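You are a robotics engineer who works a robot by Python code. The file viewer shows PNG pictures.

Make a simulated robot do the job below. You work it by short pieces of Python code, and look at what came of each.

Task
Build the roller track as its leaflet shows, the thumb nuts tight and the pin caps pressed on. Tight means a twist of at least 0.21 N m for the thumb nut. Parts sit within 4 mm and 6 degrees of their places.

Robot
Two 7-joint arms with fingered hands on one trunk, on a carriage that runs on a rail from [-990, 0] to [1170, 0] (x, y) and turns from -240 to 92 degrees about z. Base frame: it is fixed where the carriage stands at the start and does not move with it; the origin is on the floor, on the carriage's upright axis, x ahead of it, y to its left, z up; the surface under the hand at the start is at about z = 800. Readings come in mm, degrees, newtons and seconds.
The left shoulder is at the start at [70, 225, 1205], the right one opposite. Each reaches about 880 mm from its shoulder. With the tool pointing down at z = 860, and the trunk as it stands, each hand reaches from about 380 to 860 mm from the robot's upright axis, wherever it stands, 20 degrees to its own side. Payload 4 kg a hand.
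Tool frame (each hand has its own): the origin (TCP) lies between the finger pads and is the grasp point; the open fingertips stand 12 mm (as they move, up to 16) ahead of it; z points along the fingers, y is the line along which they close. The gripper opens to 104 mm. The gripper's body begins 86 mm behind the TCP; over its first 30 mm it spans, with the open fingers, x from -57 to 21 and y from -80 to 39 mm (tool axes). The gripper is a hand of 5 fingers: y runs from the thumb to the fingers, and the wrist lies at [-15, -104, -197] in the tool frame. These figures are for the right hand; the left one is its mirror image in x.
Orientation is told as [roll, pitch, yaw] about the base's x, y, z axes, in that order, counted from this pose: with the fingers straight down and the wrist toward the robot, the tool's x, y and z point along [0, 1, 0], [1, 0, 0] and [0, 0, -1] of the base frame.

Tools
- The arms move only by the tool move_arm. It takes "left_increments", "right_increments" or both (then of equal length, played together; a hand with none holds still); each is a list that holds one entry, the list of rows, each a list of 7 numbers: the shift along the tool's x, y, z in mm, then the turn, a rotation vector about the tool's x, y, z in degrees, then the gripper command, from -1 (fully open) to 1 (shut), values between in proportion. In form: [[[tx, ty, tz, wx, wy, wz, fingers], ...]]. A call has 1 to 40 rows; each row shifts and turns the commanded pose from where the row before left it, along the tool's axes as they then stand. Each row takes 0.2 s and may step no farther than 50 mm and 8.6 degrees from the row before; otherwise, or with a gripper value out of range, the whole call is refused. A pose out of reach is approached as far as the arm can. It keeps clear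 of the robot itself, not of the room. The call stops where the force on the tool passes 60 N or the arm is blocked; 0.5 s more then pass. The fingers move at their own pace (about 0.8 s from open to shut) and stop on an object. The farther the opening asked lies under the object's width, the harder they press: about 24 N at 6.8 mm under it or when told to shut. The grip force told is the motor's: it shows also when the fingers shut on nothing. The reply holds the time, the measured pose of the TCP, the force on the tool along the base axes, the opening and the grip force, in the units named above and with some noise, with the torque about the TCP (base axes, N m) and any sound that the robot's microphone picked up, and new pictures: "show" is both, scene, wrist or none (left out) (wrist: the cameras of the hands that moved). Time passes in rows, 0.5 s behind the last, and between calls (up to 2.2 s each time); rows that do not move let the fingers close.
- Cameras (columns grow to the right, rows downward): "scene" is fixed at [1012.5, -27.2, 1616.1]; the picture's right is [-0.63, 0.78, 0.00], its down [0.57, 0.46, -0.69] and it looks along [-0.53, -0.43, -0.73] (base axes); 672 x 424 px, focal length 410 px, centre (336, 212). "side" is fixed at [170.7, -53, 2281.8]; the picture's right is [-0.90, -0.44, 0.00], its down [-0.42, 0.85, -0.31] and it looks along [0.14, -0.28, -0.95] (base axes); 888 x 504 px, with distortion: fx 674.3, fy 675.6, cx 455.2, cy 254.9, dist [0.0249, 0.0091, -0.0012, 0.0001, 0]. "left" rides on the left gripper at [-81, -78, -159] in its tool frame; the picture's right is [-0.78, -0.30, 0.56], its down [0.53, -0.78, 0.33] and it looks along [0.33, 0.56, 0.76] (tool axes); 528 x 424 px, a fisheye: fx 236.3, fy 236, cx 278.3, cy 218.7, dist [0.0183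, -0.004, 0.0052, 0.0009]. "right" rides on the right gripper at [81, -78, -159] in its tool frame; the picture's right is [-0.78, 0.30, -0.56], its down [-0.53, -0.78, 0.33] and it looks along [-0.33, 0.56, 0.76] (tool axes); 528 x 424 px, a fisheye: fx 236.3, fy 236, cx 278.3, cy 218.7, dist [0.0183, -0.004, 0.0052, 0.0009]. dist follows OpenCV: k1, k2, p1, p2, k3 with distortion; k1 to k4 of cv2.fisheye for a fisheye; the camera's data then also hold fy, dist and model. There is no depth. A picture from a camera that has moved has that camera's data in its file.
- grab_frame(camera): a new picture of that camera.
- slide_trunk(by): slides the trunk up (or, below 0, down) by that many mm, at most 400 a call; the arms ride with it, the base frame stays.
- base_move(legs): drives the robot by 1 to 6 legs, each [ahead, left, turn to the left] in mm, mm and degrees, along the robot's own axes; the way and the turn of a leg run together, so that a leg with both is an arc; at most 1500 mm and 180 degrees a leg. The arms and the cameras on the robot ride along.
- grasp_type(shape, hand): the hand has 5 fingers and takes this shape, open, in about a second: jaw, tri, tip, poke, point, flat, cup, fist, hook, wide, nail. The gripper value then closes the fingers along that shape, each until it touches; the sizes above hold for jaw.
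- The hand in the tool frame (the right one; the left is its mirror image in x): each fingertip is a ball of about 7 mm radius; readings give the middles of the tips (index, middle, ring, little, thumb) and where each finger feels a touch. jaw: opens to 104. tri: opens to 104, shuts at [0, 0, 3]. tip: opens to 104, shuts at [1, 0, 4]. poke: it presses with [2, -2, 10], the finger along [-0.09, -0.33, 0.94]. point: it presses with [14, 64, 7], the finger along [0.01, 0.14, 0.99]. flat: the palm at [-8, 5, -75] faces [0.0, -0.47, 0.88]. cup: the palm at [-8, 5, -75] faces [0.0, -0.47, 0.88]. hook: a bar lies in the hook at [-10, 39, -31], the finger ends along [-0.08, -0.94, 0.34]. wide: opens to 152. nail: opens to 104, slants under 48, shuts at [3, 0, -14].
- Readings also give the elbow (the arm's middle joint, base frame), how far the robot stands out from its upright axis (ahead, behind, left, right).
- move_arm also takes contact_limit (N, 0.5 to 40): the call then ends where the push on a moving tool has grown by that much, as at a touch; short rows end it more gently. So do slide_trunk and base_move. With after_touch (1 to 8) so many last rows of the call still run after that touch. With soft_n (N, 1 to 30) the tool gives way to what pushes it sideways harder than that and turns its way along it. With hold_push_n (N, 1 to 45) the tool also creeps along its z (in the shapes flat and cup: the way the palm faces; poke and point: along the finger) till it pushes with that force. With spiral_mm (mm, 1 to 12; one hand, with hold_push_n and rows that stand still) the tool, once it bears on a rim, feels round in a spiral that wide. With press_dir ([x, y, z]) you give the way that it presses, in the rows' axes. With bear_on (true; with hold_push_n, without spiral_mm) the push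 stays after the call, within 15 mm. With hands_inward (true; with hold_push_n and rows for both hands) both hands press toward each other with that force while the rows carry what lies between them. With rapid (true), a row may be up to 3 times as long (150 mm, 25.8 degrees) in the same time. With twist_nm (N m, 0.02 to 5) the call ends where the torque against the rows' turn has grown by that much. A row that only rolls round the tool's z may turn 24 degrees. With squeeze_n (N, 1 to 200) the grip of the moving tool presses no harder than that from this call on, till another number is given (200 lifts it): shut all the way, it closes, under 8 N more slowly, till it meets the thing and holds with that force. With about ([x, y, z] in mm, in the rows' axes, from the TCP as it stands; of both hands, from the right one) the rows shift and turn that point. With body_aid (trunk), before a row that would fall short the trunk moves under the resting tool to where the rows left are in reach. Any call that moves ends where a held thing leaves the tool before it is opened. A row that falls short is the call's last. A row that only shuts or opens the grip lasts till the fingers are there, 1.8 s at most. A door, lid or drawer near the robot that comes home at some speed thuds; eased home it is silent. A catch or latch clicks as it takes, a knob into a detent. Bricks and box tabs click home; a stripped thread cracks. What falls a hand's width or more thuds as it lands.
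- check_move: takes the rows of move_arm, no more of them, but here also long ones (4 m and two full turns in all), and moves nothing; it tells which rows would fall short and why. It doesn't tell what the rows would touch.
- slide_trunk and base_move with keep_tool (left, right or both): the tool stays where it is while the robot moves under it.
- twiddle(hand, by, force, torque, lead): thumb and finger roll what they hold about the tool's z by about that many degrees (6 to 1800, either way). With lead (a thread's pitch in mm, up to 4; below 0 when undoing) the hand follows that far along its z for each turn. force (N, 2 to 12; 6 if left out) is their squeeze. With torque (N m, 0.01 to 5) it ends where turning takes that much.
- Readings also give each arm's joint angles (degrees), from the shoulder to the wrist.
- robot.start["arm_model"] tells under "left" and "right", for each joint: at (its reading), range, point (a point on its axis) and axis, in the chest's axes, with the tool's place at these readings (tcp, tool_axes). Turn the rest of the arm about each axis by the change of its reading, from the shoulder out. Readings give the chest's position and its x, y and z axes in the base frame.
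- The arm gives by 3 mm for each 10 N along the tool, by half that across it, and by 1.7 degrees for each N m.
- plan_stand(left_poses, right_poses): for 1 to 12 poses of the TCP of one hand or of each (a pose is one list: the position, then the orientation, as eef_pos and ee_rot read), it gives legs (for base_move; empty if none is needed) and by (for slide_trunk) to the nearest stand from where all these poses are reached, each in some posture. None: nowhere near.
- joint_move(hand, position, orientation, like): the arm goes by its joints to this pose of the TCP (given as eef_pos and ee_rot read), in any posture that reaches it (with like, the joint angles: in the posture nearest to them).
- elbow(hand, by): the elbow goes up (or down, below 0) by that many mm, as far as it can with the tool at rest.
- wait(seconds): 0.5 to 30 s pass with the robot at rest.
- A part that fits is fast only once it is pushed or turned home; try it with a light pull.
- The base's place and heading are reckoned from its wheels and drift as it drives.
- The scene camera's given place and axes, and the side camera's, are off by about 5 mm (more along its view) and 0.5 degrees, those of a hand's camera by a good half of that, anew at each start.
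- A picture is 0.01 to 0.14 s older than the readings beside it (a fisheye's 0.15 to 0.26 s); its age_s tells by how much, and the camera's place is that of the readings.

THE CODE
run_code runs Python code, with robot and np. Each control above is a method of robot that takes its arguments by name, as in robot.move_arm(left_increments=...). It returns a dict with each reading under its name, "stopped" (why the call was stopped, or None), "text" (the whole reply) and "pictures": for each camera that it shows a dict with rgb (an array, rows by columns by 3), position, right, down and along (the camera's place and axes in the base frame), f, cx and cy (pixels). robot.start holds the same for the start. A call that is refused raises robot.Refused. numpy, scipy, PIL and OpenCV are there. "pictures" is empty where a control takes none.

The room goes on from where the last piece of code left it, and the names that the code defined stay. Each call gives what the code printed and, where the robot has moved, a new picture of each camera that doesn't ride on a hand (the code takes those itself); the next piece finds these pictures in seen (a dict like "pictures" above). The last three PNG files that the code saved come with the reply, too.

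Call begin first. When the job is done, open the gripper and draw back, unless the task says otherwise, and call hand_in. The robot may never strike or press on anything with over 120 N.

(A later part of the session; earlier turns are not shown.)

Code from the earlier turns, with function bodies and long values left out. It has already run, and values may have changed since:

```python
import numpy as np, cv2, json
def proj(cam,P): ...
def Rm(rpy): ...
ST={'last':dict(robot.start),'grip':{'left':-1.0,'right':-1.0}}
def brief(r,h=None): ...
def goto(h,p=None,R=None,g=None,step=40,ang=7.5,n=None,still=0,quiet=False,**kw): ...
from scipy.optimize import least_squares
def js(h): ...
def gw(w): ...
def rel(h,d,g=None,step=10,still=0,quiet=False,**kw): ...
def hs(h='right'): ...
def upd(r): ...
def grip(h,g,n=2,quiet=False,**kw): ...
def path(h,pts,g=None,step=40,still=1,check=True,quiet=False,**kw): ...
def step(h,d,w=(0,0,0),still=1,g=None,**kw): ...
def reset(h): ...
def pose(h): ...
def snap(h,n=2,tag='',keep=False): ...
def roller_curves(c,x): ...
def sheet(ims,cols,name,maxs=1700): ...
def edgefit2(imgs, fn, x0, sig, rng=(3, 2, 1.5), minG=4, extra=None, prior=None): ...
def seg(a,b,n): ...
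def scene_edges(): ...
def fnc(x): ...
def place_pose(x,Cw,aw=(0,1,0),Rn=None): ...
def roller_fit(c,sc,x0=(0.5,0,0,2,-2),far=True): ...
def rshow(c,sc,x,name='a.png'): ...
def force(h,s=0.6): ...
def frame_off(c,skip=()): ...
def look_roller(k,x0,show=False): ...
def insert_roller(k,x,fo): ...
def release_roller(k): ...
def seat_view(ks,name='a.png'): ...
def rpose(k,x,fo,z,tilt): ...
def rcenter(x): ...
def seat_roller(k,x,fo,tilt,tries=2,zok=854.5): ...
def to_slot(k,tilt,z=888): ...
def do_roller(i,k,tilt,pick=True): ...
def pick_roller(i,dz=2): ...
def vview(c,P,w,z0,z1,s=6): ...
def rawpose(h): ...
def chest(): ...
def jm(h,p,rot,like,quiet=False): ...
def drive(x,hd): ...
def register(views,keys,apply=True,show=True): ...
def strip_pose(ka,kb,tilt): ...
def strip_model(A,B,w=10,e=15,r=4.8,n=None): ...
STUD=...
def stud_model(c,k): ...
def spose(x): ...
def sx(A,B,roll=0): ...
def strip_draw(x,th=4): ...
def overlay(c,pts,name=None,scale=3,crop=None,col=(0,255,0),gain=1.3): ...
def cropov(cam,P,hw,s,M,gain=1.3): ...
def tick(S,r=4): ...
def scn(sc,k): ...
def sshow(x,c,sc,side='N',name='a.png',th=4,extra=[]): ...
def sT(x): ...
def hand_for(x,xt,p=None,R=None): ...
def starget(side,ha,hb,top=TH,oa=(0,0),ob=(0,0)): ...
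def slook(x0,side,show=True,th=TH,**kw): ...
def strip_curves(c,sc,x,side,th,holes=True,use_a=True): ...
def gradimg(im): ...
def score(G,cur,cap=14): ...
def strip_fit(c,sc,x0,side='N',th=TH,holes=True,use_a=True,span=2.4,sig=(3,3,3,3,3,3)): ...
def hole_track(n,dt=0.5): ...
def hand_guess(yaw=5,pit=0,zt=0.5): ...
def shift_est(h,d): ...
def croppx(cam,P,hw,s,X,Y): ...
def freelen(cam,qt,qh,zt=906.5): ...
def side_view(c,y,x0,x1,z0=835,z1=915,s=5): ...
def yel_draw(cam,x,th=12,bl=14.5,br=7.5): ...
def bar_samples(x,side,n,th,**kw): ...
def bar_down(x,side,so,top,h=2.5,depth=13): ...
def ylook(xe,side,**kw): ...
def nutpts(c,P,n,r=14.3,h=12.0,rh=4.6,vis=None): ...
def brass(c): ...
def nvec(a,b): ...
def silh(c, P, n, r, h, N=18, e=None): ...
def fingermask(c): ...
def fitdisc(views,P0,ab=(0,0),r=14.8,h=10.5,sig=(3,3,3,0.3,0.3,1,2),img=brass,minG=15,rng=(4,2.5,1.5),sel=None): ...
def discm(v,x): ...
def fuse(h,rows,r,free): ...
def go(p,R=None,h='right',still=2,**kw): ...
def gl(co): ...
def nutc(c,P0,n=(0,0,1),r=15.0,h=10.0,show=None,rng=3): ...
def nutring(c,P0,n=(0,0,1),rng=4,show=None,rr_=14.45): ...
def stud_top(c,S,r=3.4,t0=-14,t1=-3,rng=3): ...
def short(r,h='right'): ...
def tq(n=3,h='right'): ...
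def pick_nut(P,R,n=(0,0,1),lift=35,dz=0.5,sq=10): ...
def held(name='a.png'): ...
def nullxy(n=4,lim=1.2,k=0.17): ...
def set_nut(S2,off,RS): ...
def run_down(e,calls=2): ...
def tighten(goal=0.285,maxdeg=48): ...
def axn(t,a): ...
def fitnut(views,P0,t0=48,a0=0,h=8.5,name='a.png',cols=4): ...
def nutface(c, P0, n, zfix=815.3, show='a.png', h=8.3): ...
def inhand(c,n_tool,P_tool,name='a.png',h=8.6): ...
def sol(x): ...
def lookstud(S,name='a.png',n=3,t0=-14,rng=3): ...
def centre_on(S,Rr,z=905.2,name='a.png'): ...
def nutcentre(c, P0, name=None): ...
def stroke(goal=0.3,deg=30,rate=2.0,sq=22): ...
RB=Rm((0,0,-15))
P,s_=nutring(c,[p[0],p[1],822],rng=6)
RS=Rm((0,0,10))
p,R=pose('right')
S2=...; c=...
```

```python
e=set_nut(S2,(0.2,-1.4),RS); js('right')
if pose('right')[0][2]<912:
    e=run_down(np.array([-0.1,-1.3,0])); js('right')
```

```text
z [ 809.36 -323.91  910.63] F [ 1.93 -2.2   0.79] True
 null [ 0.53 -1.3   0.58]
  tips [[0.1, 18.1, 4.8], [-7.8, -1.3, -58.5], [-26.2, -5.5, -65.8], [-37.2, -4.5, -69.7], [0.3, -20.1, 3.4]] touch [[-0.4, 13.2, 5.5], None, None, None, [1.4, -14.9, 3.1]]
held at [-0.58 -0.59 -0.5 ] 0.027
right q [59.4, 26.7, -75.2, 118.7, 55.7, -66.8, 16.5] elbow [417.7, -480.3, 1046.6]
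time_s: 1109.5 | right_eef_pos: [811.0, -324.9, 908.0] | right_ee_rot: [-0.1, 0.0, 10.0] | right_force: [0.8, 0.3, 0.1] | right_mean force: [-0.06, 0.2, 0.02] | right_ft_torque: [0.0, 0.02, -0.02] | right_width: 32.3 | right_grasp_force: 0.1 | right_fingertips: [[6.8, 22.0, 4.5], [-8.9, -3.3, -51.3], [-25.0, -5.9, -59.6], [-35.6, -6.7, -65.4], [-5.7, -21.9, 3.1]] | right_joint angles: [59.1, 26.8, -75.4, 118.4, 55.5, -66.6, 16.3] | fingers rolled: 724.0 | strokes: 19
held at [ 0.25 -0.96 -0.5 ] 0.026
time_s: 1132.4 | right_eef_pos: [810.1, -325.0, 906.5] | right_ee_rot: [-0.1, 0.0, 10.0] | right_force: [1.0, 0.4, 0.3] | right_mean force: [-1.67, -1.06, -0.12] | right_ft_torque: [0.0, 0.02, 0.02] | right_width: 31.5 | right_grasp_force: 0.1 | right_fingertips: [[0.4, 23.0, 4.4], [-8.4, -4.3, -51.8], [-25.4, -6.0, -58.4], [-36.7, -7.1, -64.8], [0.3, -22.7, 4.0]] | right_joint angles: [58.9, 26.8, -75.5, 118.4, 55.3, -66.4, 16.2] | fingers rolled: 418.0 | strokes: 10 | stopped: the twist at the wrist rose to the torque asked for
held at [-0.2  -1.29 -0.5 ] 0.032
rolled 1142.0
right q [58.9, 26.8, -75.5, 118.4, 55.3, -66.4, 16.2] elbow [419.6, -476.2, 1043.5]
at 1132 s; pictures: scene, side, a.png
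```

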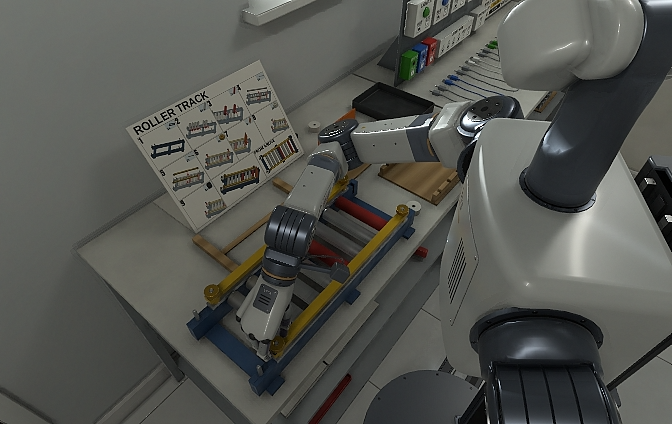

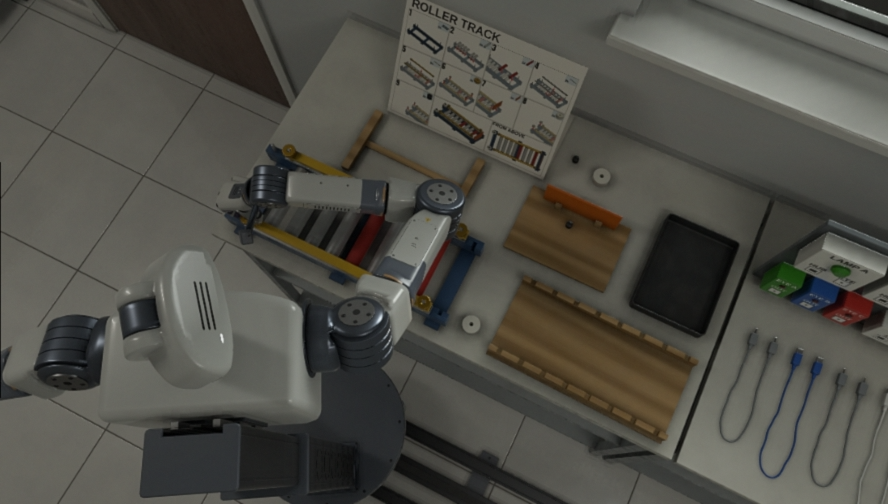

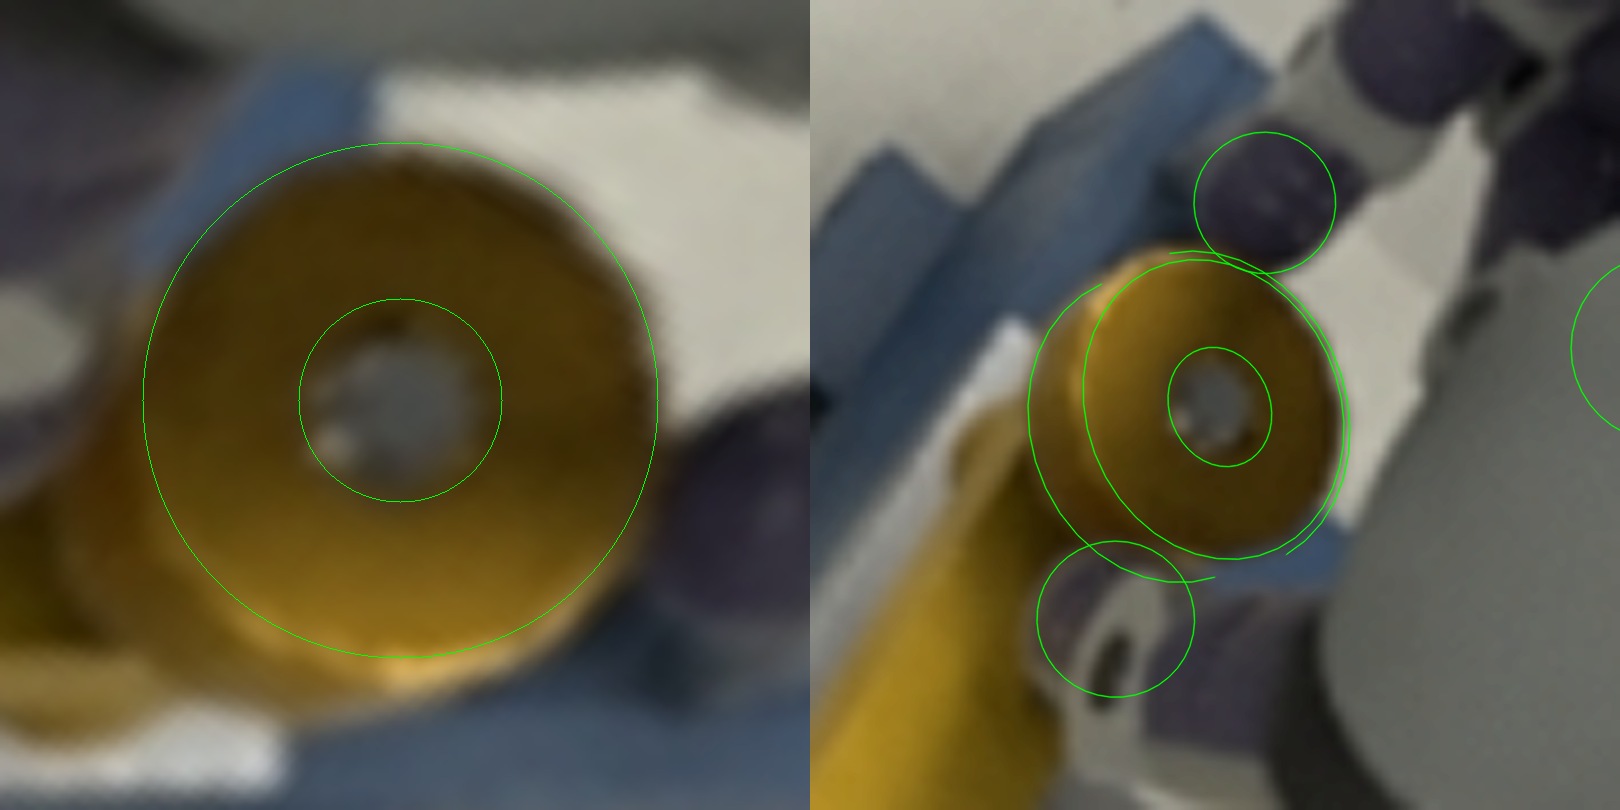

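```python
R=pose('right')[1]; step('right',R@np.array([0.1,-0.5,0.8]),g=gw(38),still=1)
Ts=stroke(deg=26); js('right')
r=upd(robot.wait(seconds=1)); brief(r,'right'); hs(); reset('right')
e=held()
```

```text
tips [[3.2, 17.8, 4.2], [-7.6, -4.4, -55.8], [-24.5, -6.9, -64.3], [-36.2, -8.9, -69.0], [0.2, -18.9, 2.5]] touch [[1.1, 14.4, 4.1], None, None, None, [1.6, -14.9, 2.4]]
after grip: twist 0.02 F [ 1.55 -2.12  0.47]
  !! OFF by [1.5 3.6 0.4] [0.4 0.1 0.4] F [3.2, 4.9, 0.1] t 1141.5
right t 1141.5 p [811.3, -321.3, 906.5] r [0.3, 0.2, -15.6] F [3.2, 4.9, 0.1] T [0.0, -0.02, 0.1] w 22.3 g 22.1
  tips [[2.7, 17.0, 3.8], [-8.0, -2.4, -58.6], [-25.4, -4.1, -66.2], [-36.9, -5.7, -71.0], [3.4, -16.3, 2.0]] touch [[1.6, 13.7, 4.1], None, None, None, [3.0, -12.8, 1.6]]
turned 26.0 twist [0.1  0.09 0.08] F [3.7, 3.7, 0.2]
  !! OFF by [ 0.2  4.7 -0.5] [0.5 0.2 0.3] F [-0.3, 0.5, 0.3] t 1144.8
right q [54.0, 22.5, -74.8, 123.7, 35.1, -81.4, 45.7] elbow [436.8, -459.7, 1016.9]
right t 1145.8 p [810.0, -320.2, 905.6] r [0.3, 0.3, -15.7] F [-0.4, 0.3, -0.4] T [-0.02, -0.01, 0.0] w 43.4 g 0.0
  tips [[0.3, 29.0, 3.5], [-7.9, -3.3, -47.8], [-24.8, -6.2, -55.6], [-35.8, -8.2, -62.4], [1.1, -30.6, 3.1]] touch None
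held at [-3.47  0.5  -0.5 ] 0.023
at 1146 s; pictures: scene, side, a.png
```

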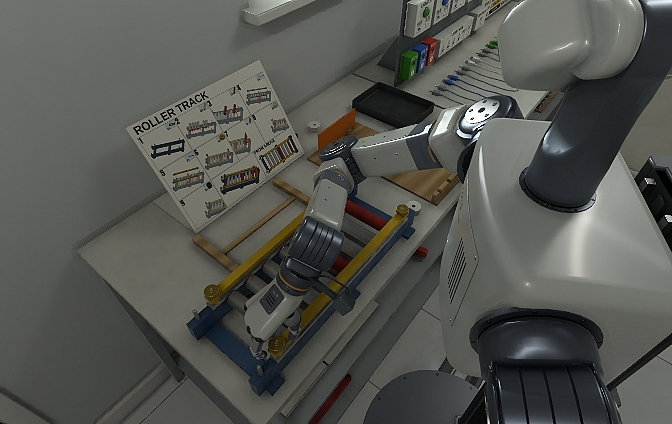

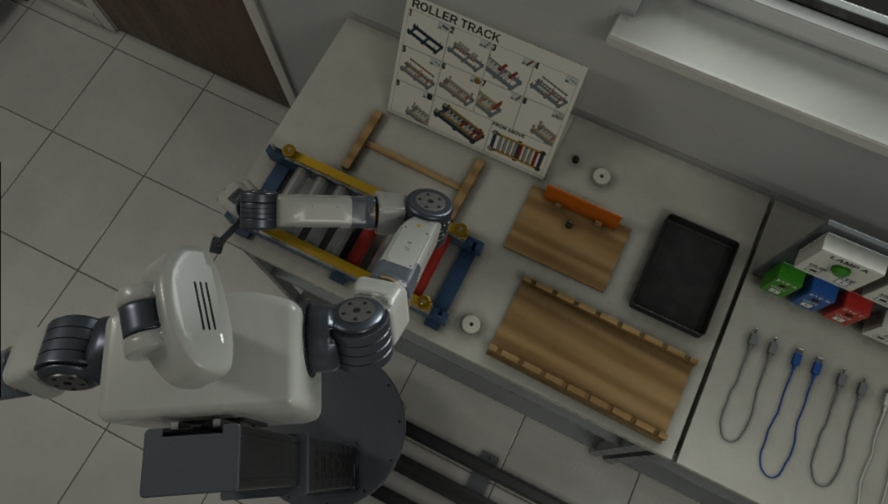

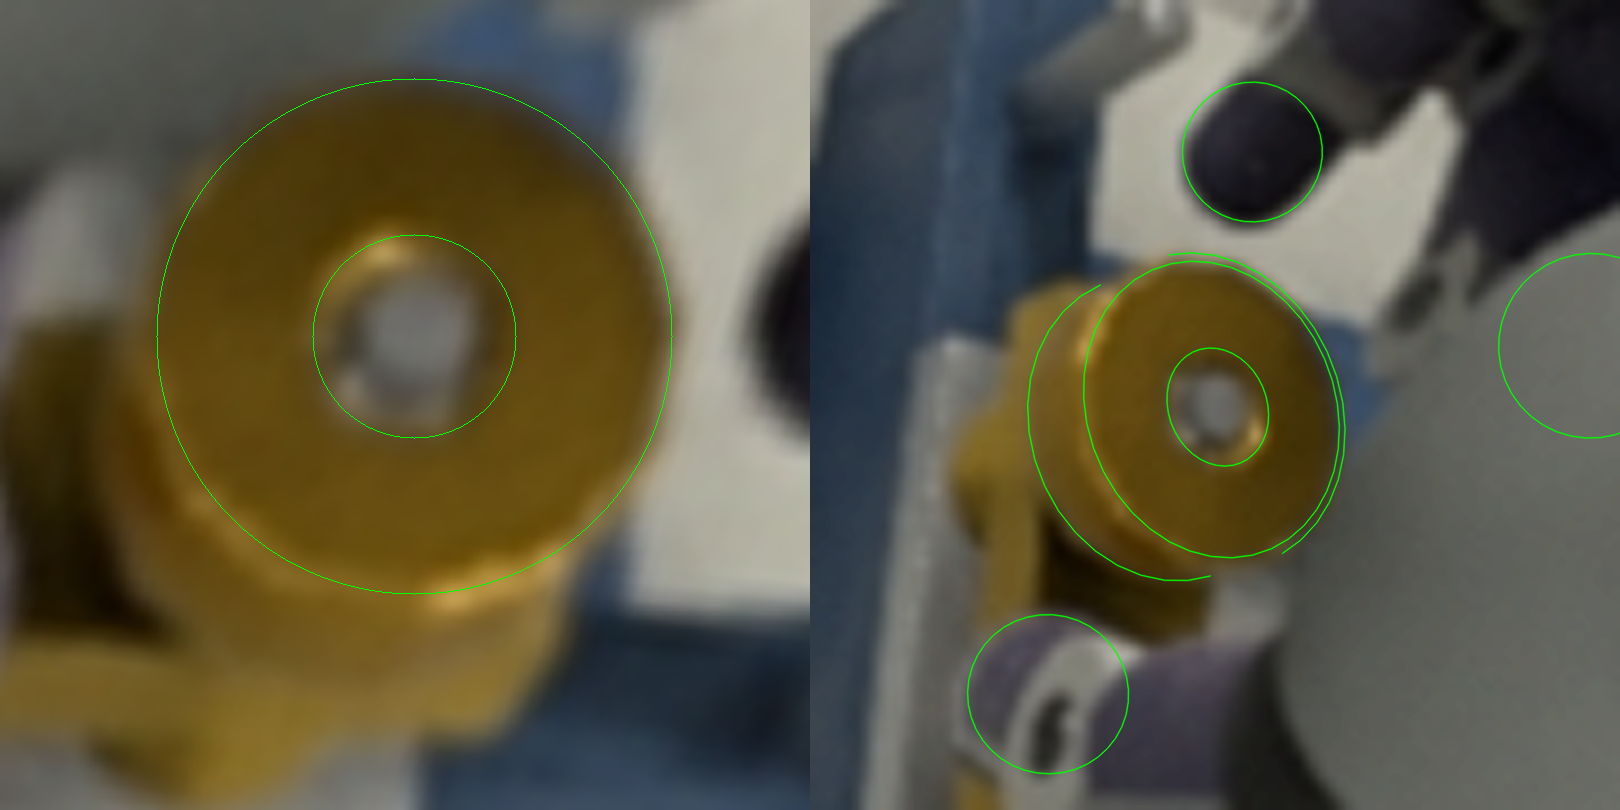

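```python
rel('right',(0,0,18),quiet=True)
P=centre_on(S2,Rm((0,0,10)))
r=upd(robot.twiddle(hand='right',by=120,force=12,torque=0.3)); reset('right'); short(r); ST['grip']['right']=gw(r['right_width'])
e=held('b.png')
```

```text
!! OFF by [-2.1 -4.6  0.5] [-0.1 -0.1  0. ] F [0.8, 0.9, 0.6] t 1146.5
nut in tool [-0.25 -0.44 -1.61]
time_s: 1180.0 | right_eef_pos: [808.9, -325.9, 905.4] | right_ee_rot: [0.1, -0.2, 28.6] | right_force: [-0.9, 0.1, -0.7] | right_ft_torque: [0.0, 0.0, -0.02] | right_width: 45.1 | right_grasp_force: 0.1 | right_fingertips: [[0.3, 29.0, 3.5], [-8.7, -4.1, -47.4], [-24.5, -7.0, -54.5], [-37.1, -8.0, -62.5], [-0.6, -29.2, 2.9]] | right_joint angles: [59.6, 26.5, -73.8, 112.5, 71.5, -64.6, -10.0] | fingers rolled: 47.0 | strokes: 2 | stopped: the twist at the wrist rose to the torque asked for
held at [-4.53  0.52 -0.5 ] 0.004
at 1180 s; pictures: scene, side, a.png, b.png
```

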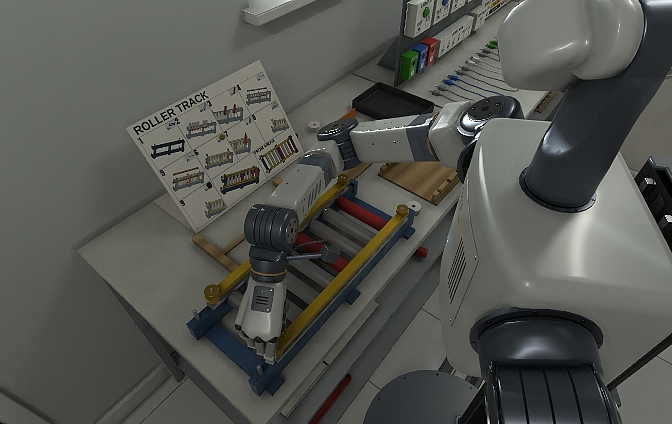

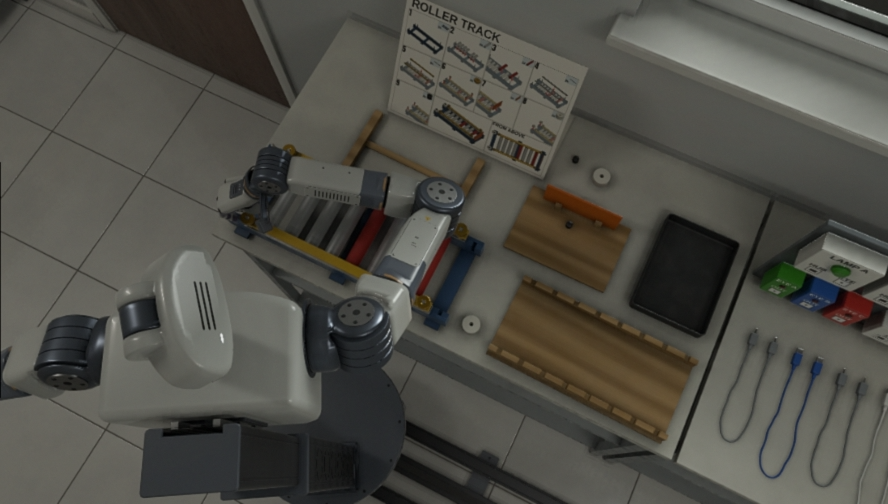

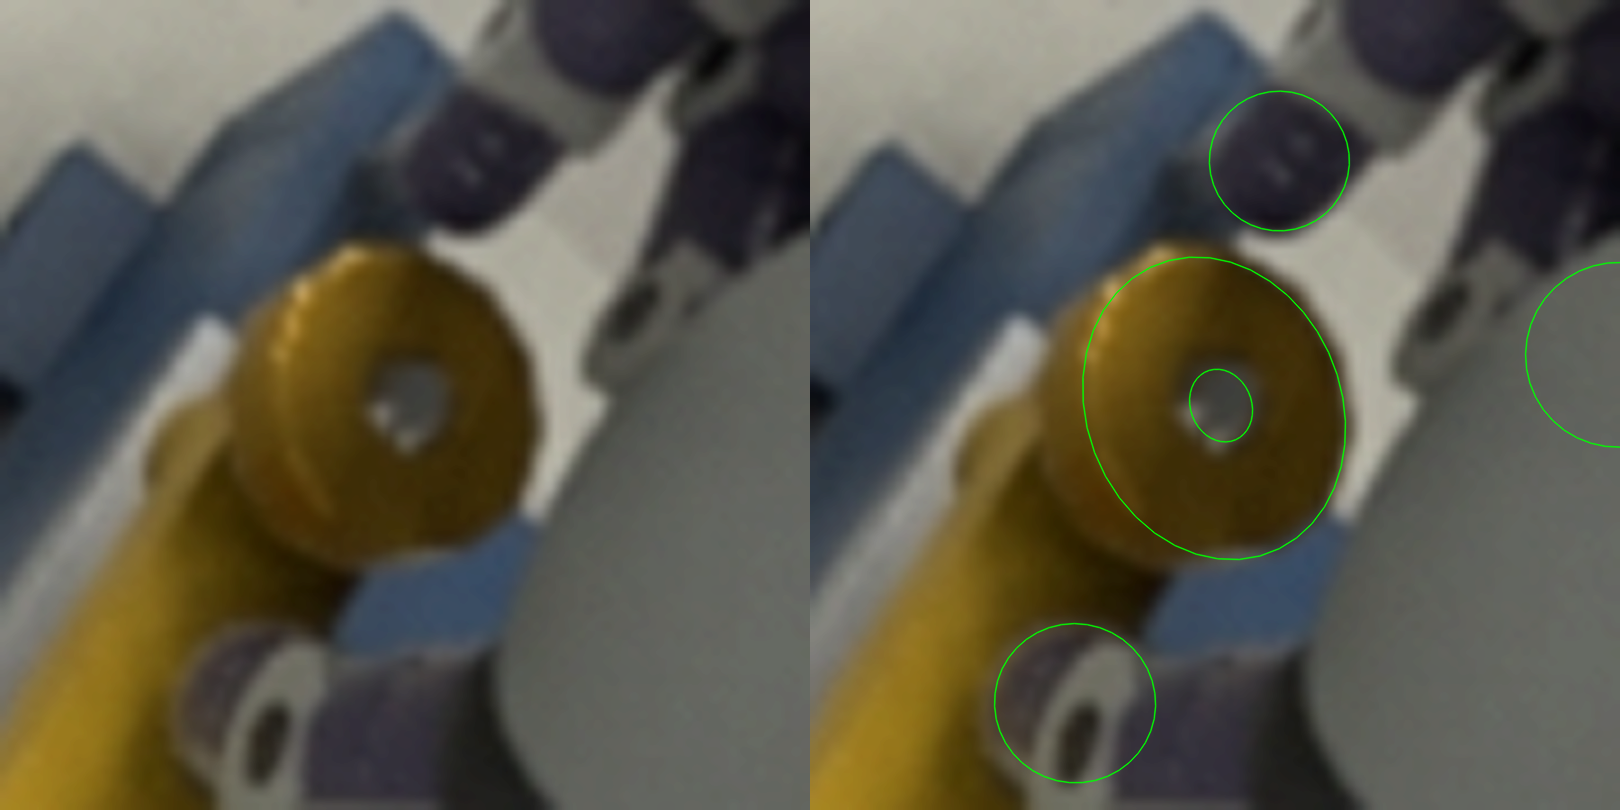

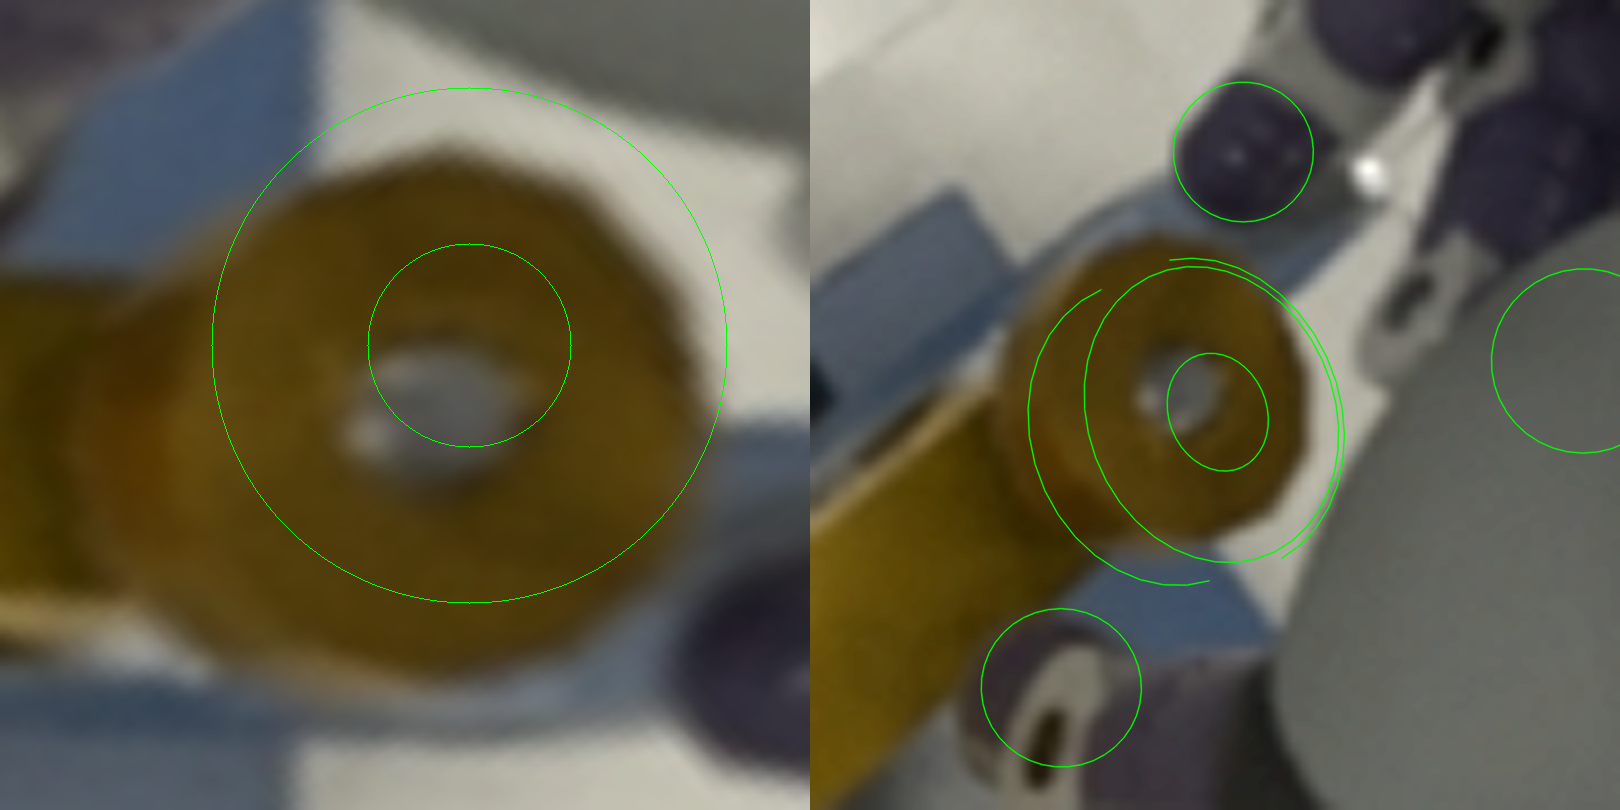

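```python
rel('right',(0,0,35),quiet=True,still=1)
r=upd(robot.grasp_type(shape='tri',hand='right')); reset('right'); hs(); ST['grip']['right']=-1
r=grip('right',gw(46),3); hs()
r=grip('right',gw(29),3); hs()
r=grip('right',gw(46),3); hs()
```

```text
tips [[7.7, 57.9, 2.6], [-7.9, 55.9, 3.6], [-24.5, -7.0, -54.5], [-37.1, -8.0, -62.5], [0.3, -59.2, 2.0]] touch None
right t 1184.1 p [807.7, -324.9, 938.4] r [0.1, -0.2, 28.6] F [-0.1, 0.0, -0.6] T [0.04, -0.02, -0.04] w 46.1 g 0.0
  tips [[9.4, 29.4, 4.6], [-9.3, 29.6, 4.6], [-24.5, -7.0, -54.5], [-35.9, -9.6, -61.9], [0.1, -30.6, 2.8]] touch None
right t 1185.6 p [807.7, -324.9, 938.4] r [0.1, -0.2, 28.6] F [-0.2, 0.4, 0.1] T [0.03, -0.01, 0.01] w 27.5 g 0.1
  tips [[9.4, 20.6, 3.6], [-8.4, 21.1, 3.4], [-24.5, -7.0, -54.5], [-36.4, -8.5, -61.7], [0.0, -21.8, 3.2]] touch None
right t 1186.8 p [807.7, -324.9, 938.4] r [0.1, -0.2, 28.6] F [0.0, 0.2, -1.2] T [0.01, -0.03, 0.01] w 44.4 g 0.1
  tips [[9.4, 30.2, 4.4], [-9.6, 30.3, 4.2], [-24.5, -7.0, -54.5], [-36.4, -8.5, -61.7], [-0.3, -30.6, 2.4]] touch None
at 1187 s; pictures: scene, side
```

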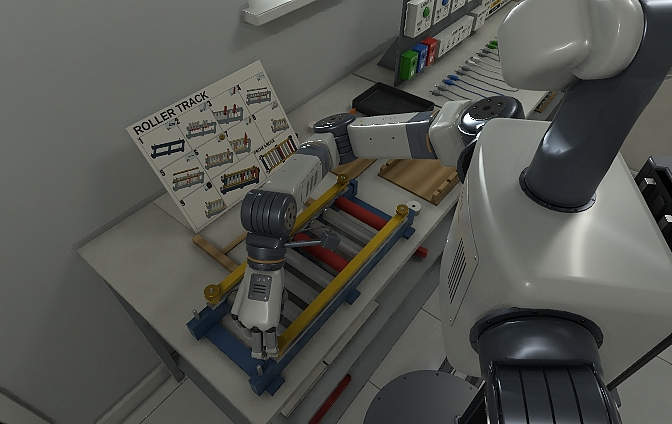

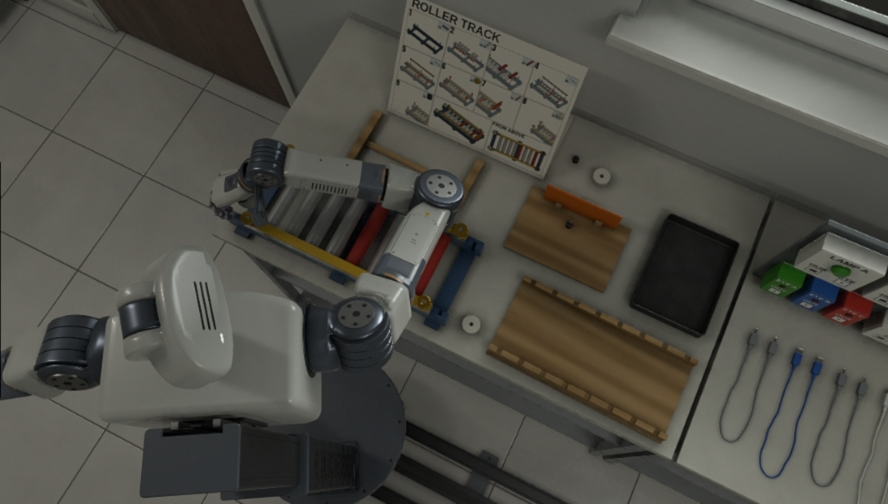

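```python
def centre3(S,Rr,z=905.8,name='a.png'):
    go((S[0],S[1],928),Rr,step=15,g=gw(46))
    c=snap('right',2); P=nutcentre(c,np.array([S[0],S[1],906.5]))
    T=P-Rr@np.array([0,0.6,0]); r=goto('right',(T[0],T[1],z),Rr,step=4,still=2,quiet=True,contact_limit=4)
    if r.get('stopped'): print('touch',pose('right')[0]); hs(); return None
    c=snap('right',2); P=nutcentre(c,P,name); p,R=pose('right'); e=R.T@(P-p); print('nut in tool',e)
    step('right',R@np.array([np.clip(e[0]-0.3,-1.5,1.5),np.clip(e[1]-0.6,-1.5,1.5),0]),still=1); return P
def proof(goal=0.3,d=1.5,maxdeg=24,sq=24):
    F0,T0=tq(3)
    r=grip('right',1,3,quiet=True,squeeze_n=sq); hs(); F,T=tq(1); log=[(0,round(float(T[2]-T0[2]),2),round(float(np.linalg.norm(F)),1))]; tot=0; t=0
    while tot<maxdeg:
        r=step('right',(0,0,0),(0,0,-d),still=2); tot+=d
        if r.get('stopped'): print(r['stopped']); break
        F,T=tq(1); t=(T[2]+r['right_ft_torque'][2])/2-T0[2]
        if t>goal-0.04: F,T=tq(3); t=T[2]-T0[2]
        log.append((tot,round(float(t),2),round(float(np.linalg.norm(F)),1)))
        for k in r:
            if 'sound' in k or 'heard' in k: print(k,r[k])
        if t>=goal or np.linalg.norm(F)>7: break
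    print(log); hs(); js('right'); grip('right',gw(46),3,quiet=True); step('right',(0,0,2),still=2); reset('right'); return t
P=centre3(P,Rm((0,0,12)))
if P is not None: t=proof()
```

```text
nut in tool [ 0.01 -0.65 -0.45]
  tips [[10.2, 15.5, 5.5], [-8.8, 16.6, 4.0], [-25.0, -7.2, -63.3], [-36.7, -7.1, -68.0], [1.6, -17.3, 2.8]] touch [[7.5, 11.8, 4.9], [-7.4, 12.8, 4.3], None, None, [0.2, -14.7, 3.3]]
[(0, -0.09, 3.1), (1.5, -0.09, 2.4), (3.0, -0.09, 2.6), (4.5, -0.03, 3.5), (6.0, 0.03, 5.1), (7.5, 0.08, 4.7), (9.0, 0.11, 5.8), (10.5, 0.18, 5.9), (12.0, 0.2, 6.1), (13.5, 0.16, 6.6), (15.0, 0.2, 7.5)]
  tips [[8.2, 14.9, 4.4], [-7.8, 17.7, 3.9], [-25.3, -3.9, -64.7], [-36.7, -5.3, -70.8], [-0.3, -18.5, 2.4]] touch [[7.2, 11.3, 5.2], [-8.1, 13.7, 3.9], None, None, [-0.8, -12.8, 1.1]]
right q [55.7, 25.3, -74.2, 121.7, 44.6, -73.0, 31.1] elbow [420.7, -464.9, 1028.9]
at 1210 s; pictures: scene, side, a.png
```

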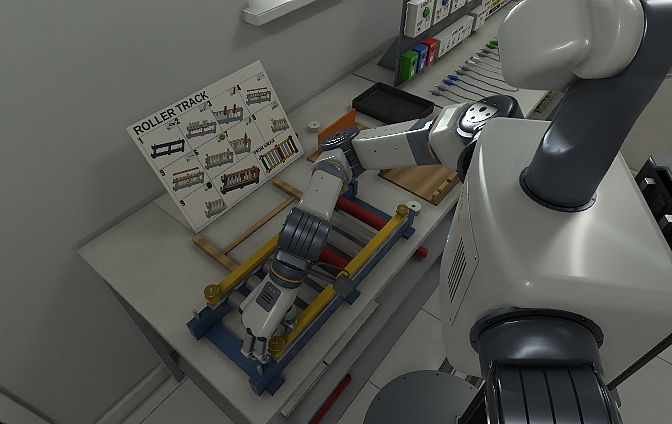

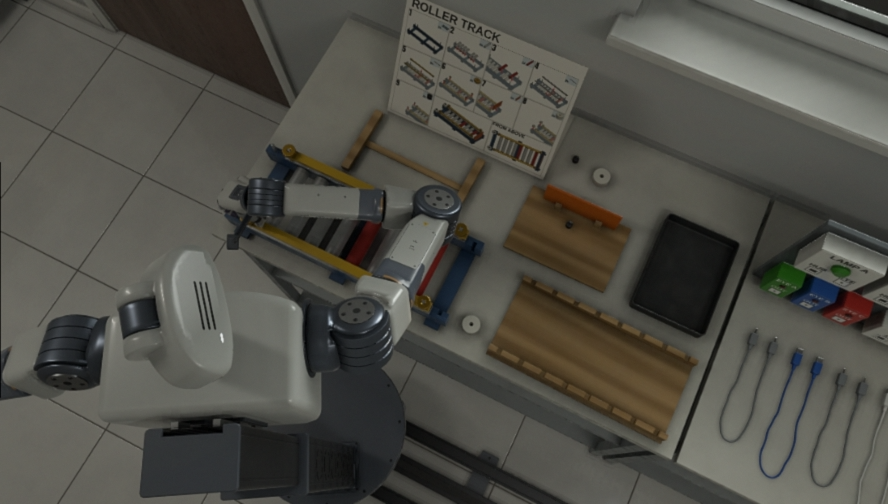

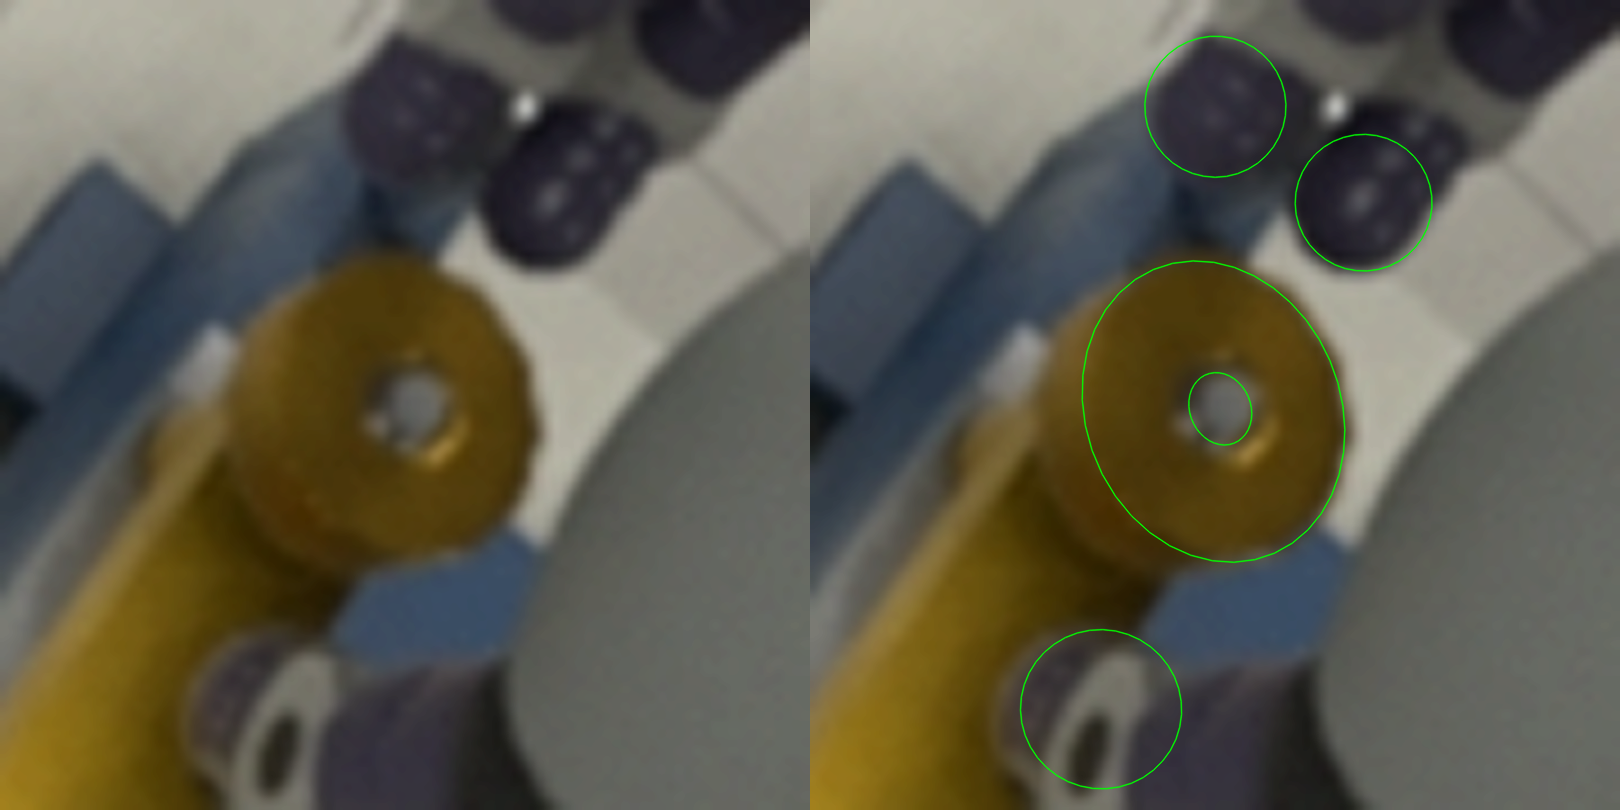

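```python
def polyphase(c,P,show=False):
    # angle of the 12-gon's corners from its far outline
    P=np.array(P,float)-[0,0,0.8]; d=c['position']-P; a0=np.arctan2(-d[1],-d[0]); th=a0+np.radians(np.arange(-75,76,1.5)); rs=np.arange(12,17.6,0.1)
    Q=P+rs[None,:,None]*np.stack([np.cos(th),np.sin(th),0*th],1)[:,None]; q=proj(c,Q).astype(np.float32)
    im=cv2.remap(c['rgb'].astype(np.float32),q[...,0],q[...,1],cv2.INTER_CUBIC)[...,2]
    g=np.gradient(cv2.GaussianBlur(im,(1,1),0),axis=1); g=np.clip(g,0,None)**2; re=(g*rs).sum(1)/(g.sum(1)+1e-6); w=np.clip((im[:,-5:].mean(1)-im[:,:5].mean(1))/60,0,1)
    A=np.c_[np.ones_like(th),np.cos(th),np.sin(th),np.cos(2*th),np.sin(2*th),np.cos(12*th),np.sin(12*th)]
    x=least_squares(lambda x:w*(A@x-re),np.r_[15,np.zeros(6)],loss='soft_l1',f_scale=0.1).x
    return round(float(np.degrees(np.arctan2(x[6],x[5]))/12%30),1),round(float(np.hypot(x[5],x[6])),2)
def proof(goal=0.3,d=2,maxdeg=30,sq=24):
    F0,T0=tq(3)
    r=grip('right',1,3,quiet=True,squeeze_n=sq); hs(); F,T=tq(1); log=[(0,round(float(T[2]-T0[2]),2),round(float(np.linalg.norm(F)),1))]; tot=0; t=0
    while tot<maxdeg:
        dd=np.clip(0.15*(F-F0),-0.7,0.7); dd[2]=0
        r=step('right',dd,(0,0,-d),still=2); tot+=d
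        if r.get('stopped'): print(r['stopped']); break
        F,T=tq(1); t=(T[2]+r['right_ft_torque'][2])/2-T0[2]
        if t>goal-0.04: F,T=tq(3); t=T[2]-T0[2]
        log.append((tot,round(float(t),2),round(float(np.linalg.norm(F)),1)))
        for k in r:
            if 'sound' in k or 'heard' in k: print(k,r[k])
        if t>=goal or np.linalg.norm(F)>9: break
    print(log); hs(); js('right'); grip('right',gw(46),3,quiet=True); step('right',(0,0,2),still=2); reset('right'); return t
rel('right',(0,0,15),quiet=True)
R12=Rm((0,0,12)); P=centre3(P,R12); c=snap('right',4); P=nutcentre(c,P); print('corners',polyphase(c,P)); i1=cropov(c,P,25,14,[],gain=1.6)
t=proof()
rel('right',(0,0,15),quiet=True); P=centre3(P,R12); c=snap('right',4); P=nutcentre(c,P); print('corners',polyphase(c,P))
sheet([i1,cropov(c,P,25,14,[],gain=1.6)],2,'a.png')
```

```text
nut in tool [-1.05  1.16 -0.72]
corners (0.8, 0.15)
  tips [[10.1, 17.0, 4.7], [-8.4, 16.7, 3.4], [-25.2, -6.8, -63.3], [-35.4, -7.5, -67.7], [1.3, -18.0, 2.9]] touch [[7.8, 12.9, 3.4], [-6.7, 12.9, 3.8], None, None, [0.0, -14.4, 3.4]]
[(0, -0.05, 2.4), (2, -0.06, 1.9), (4, 0.02, 2.3), (6, 0.04, 2.0), (8, 0.08, 1.6), (10, 0.14, 3.0), (12, 0.17, 2.9), (14, 0.22, 2.5), (16, 0.22, 2.9), (18, 0.29, 3.4), (20, 0.3, 3.2), (22, 0.3, 3.4), (24, 0.34, 0.8)]
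  tips [[8.8, 13.9, 3.6], [-6.6, 17.9, 4.4], [-24.7, -3.9, -66.3], [-37.7, -4.9, -71.8], [0.9, -17.9, 2.3]] touch [[5.6, 11.3, 3.5], [-7.8, 14.1, 4.2], None, None, [1.3, -13.5, 3.2]]
right q [53.8, 23.2, -74.3, 123.3, 36.9, -78.8, 41.0] elbow [430.3, -457.7, 1016.6]
nut in tool [ 0.42  1.39 -0.66]
corners (26.2, 0.09)
at 1248 s; pictures: scene, side, a.png
```

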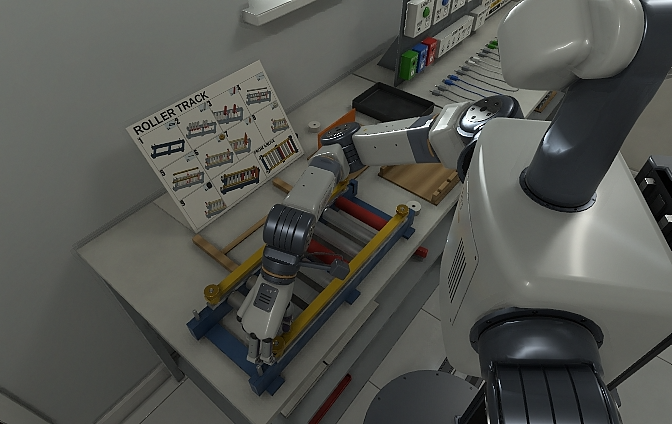

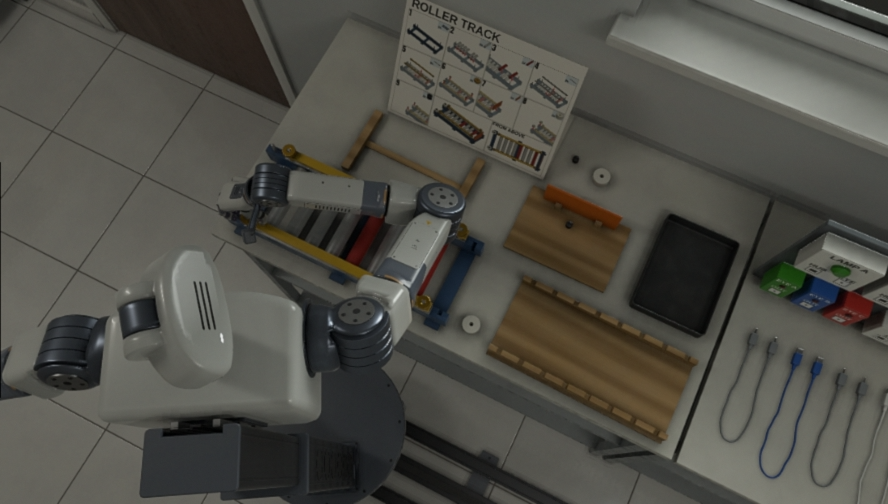

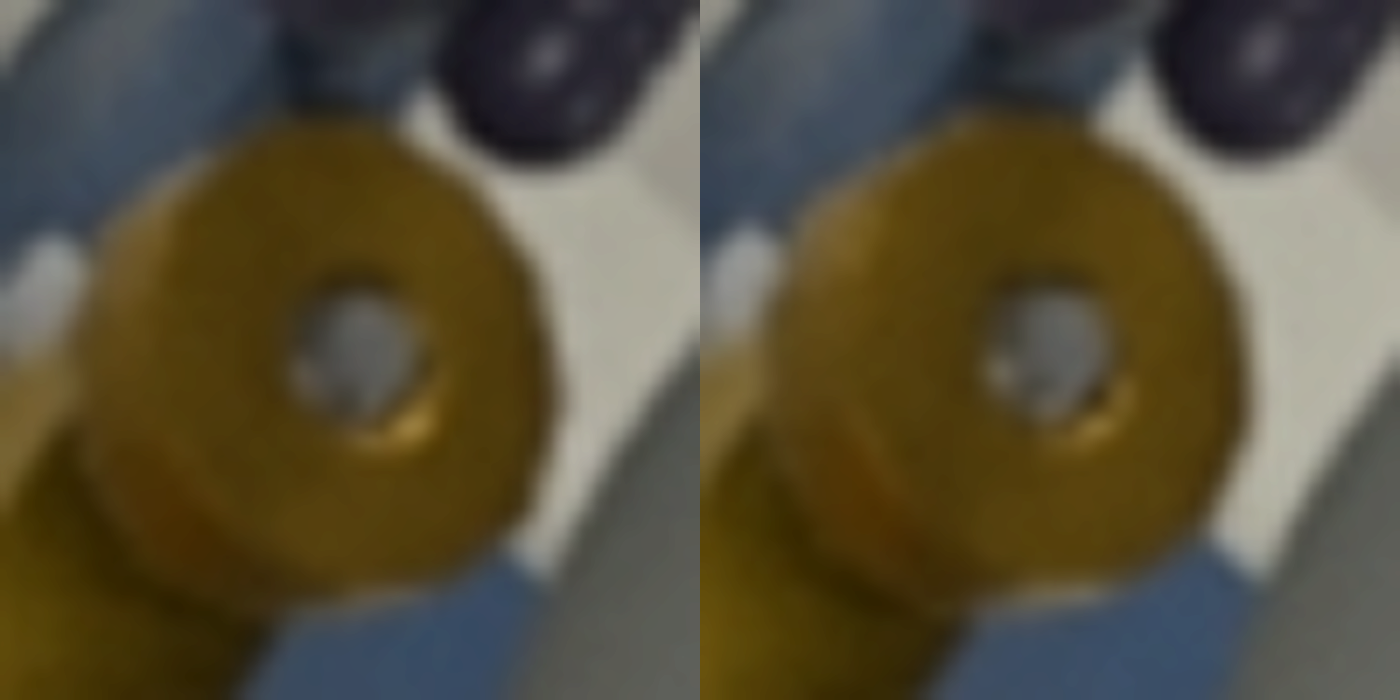

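```python
rel('right',(0,0,45),quiet=True,step=15)
Rm5=Rm((0,0,-5)); r=path('right',[((810,-504,950),Rm5)],step=30,still=1); js('right')
P=centre3(STUD['Fb']+[0.5,2,0],Rm5)
if P is not None:
    c=snap('right',4); P=nutcentre(c,P); print('corners',polyphase(c,P))
    t=proof(goal=0.295)
```

```text
right t 1250.9 p [809.8, -503.6, 949.8] r [0.4, 0.0, -4.9] F [0.0, 0.5, 0.3] T [0.01, -0.03, 0.02] w 47.1 g 0.1
right q [63.5, 32.2, -64.2, 99.5, 66.7, -66.8, 4.8] elbow [391.9, -487.5, 1080.6]
nut in tool [-0.46 -0.12 -0.31]
corners (4.0, 0.18)
  tips [[8.5, 20.0, 4.4], [-8.6, 19.2, 3.3], [-24.6, -6.9, -63.5], [-36.1, -6.9, -69.1], [-0.1, -15.9, 2.5]] touch [[7.3, 17.1, 3.7], [-6.6, 16.1, 3.1], None, None, [0.3, -10.8, 2.4]]
[(0, 0.0, 1.5), (2, 0.04, 1.4), (4, 0.09, 2.2), (6, 0.09, 2.0), (8, 0.14, 1.8), (10, 0.18, 0.9), (12, 0.22, 0.6), (14, 0.26, 2.5), (16, 0.3, 2.9)]
  tips [[9.0, 19.6, 4.0], [-8.7, 17.8, 2.6], [-24.7, -4.0, -66.1], [-37.3, -6.5, -69.9], [-1.0, -15.2, 1.9]] touch [[6.5, 16.3, 3.0], [-7.0, 13.6, 3.0], None, None, [-0.2, -11.8, 2.3]]
right q [58.4, 31.8, -66.4, 102.8, 50.0, -66.7, 24.9] elbow [388.4, -478.9, 1053.8]
at 1273 s; pictures: scene, side, a.png
```

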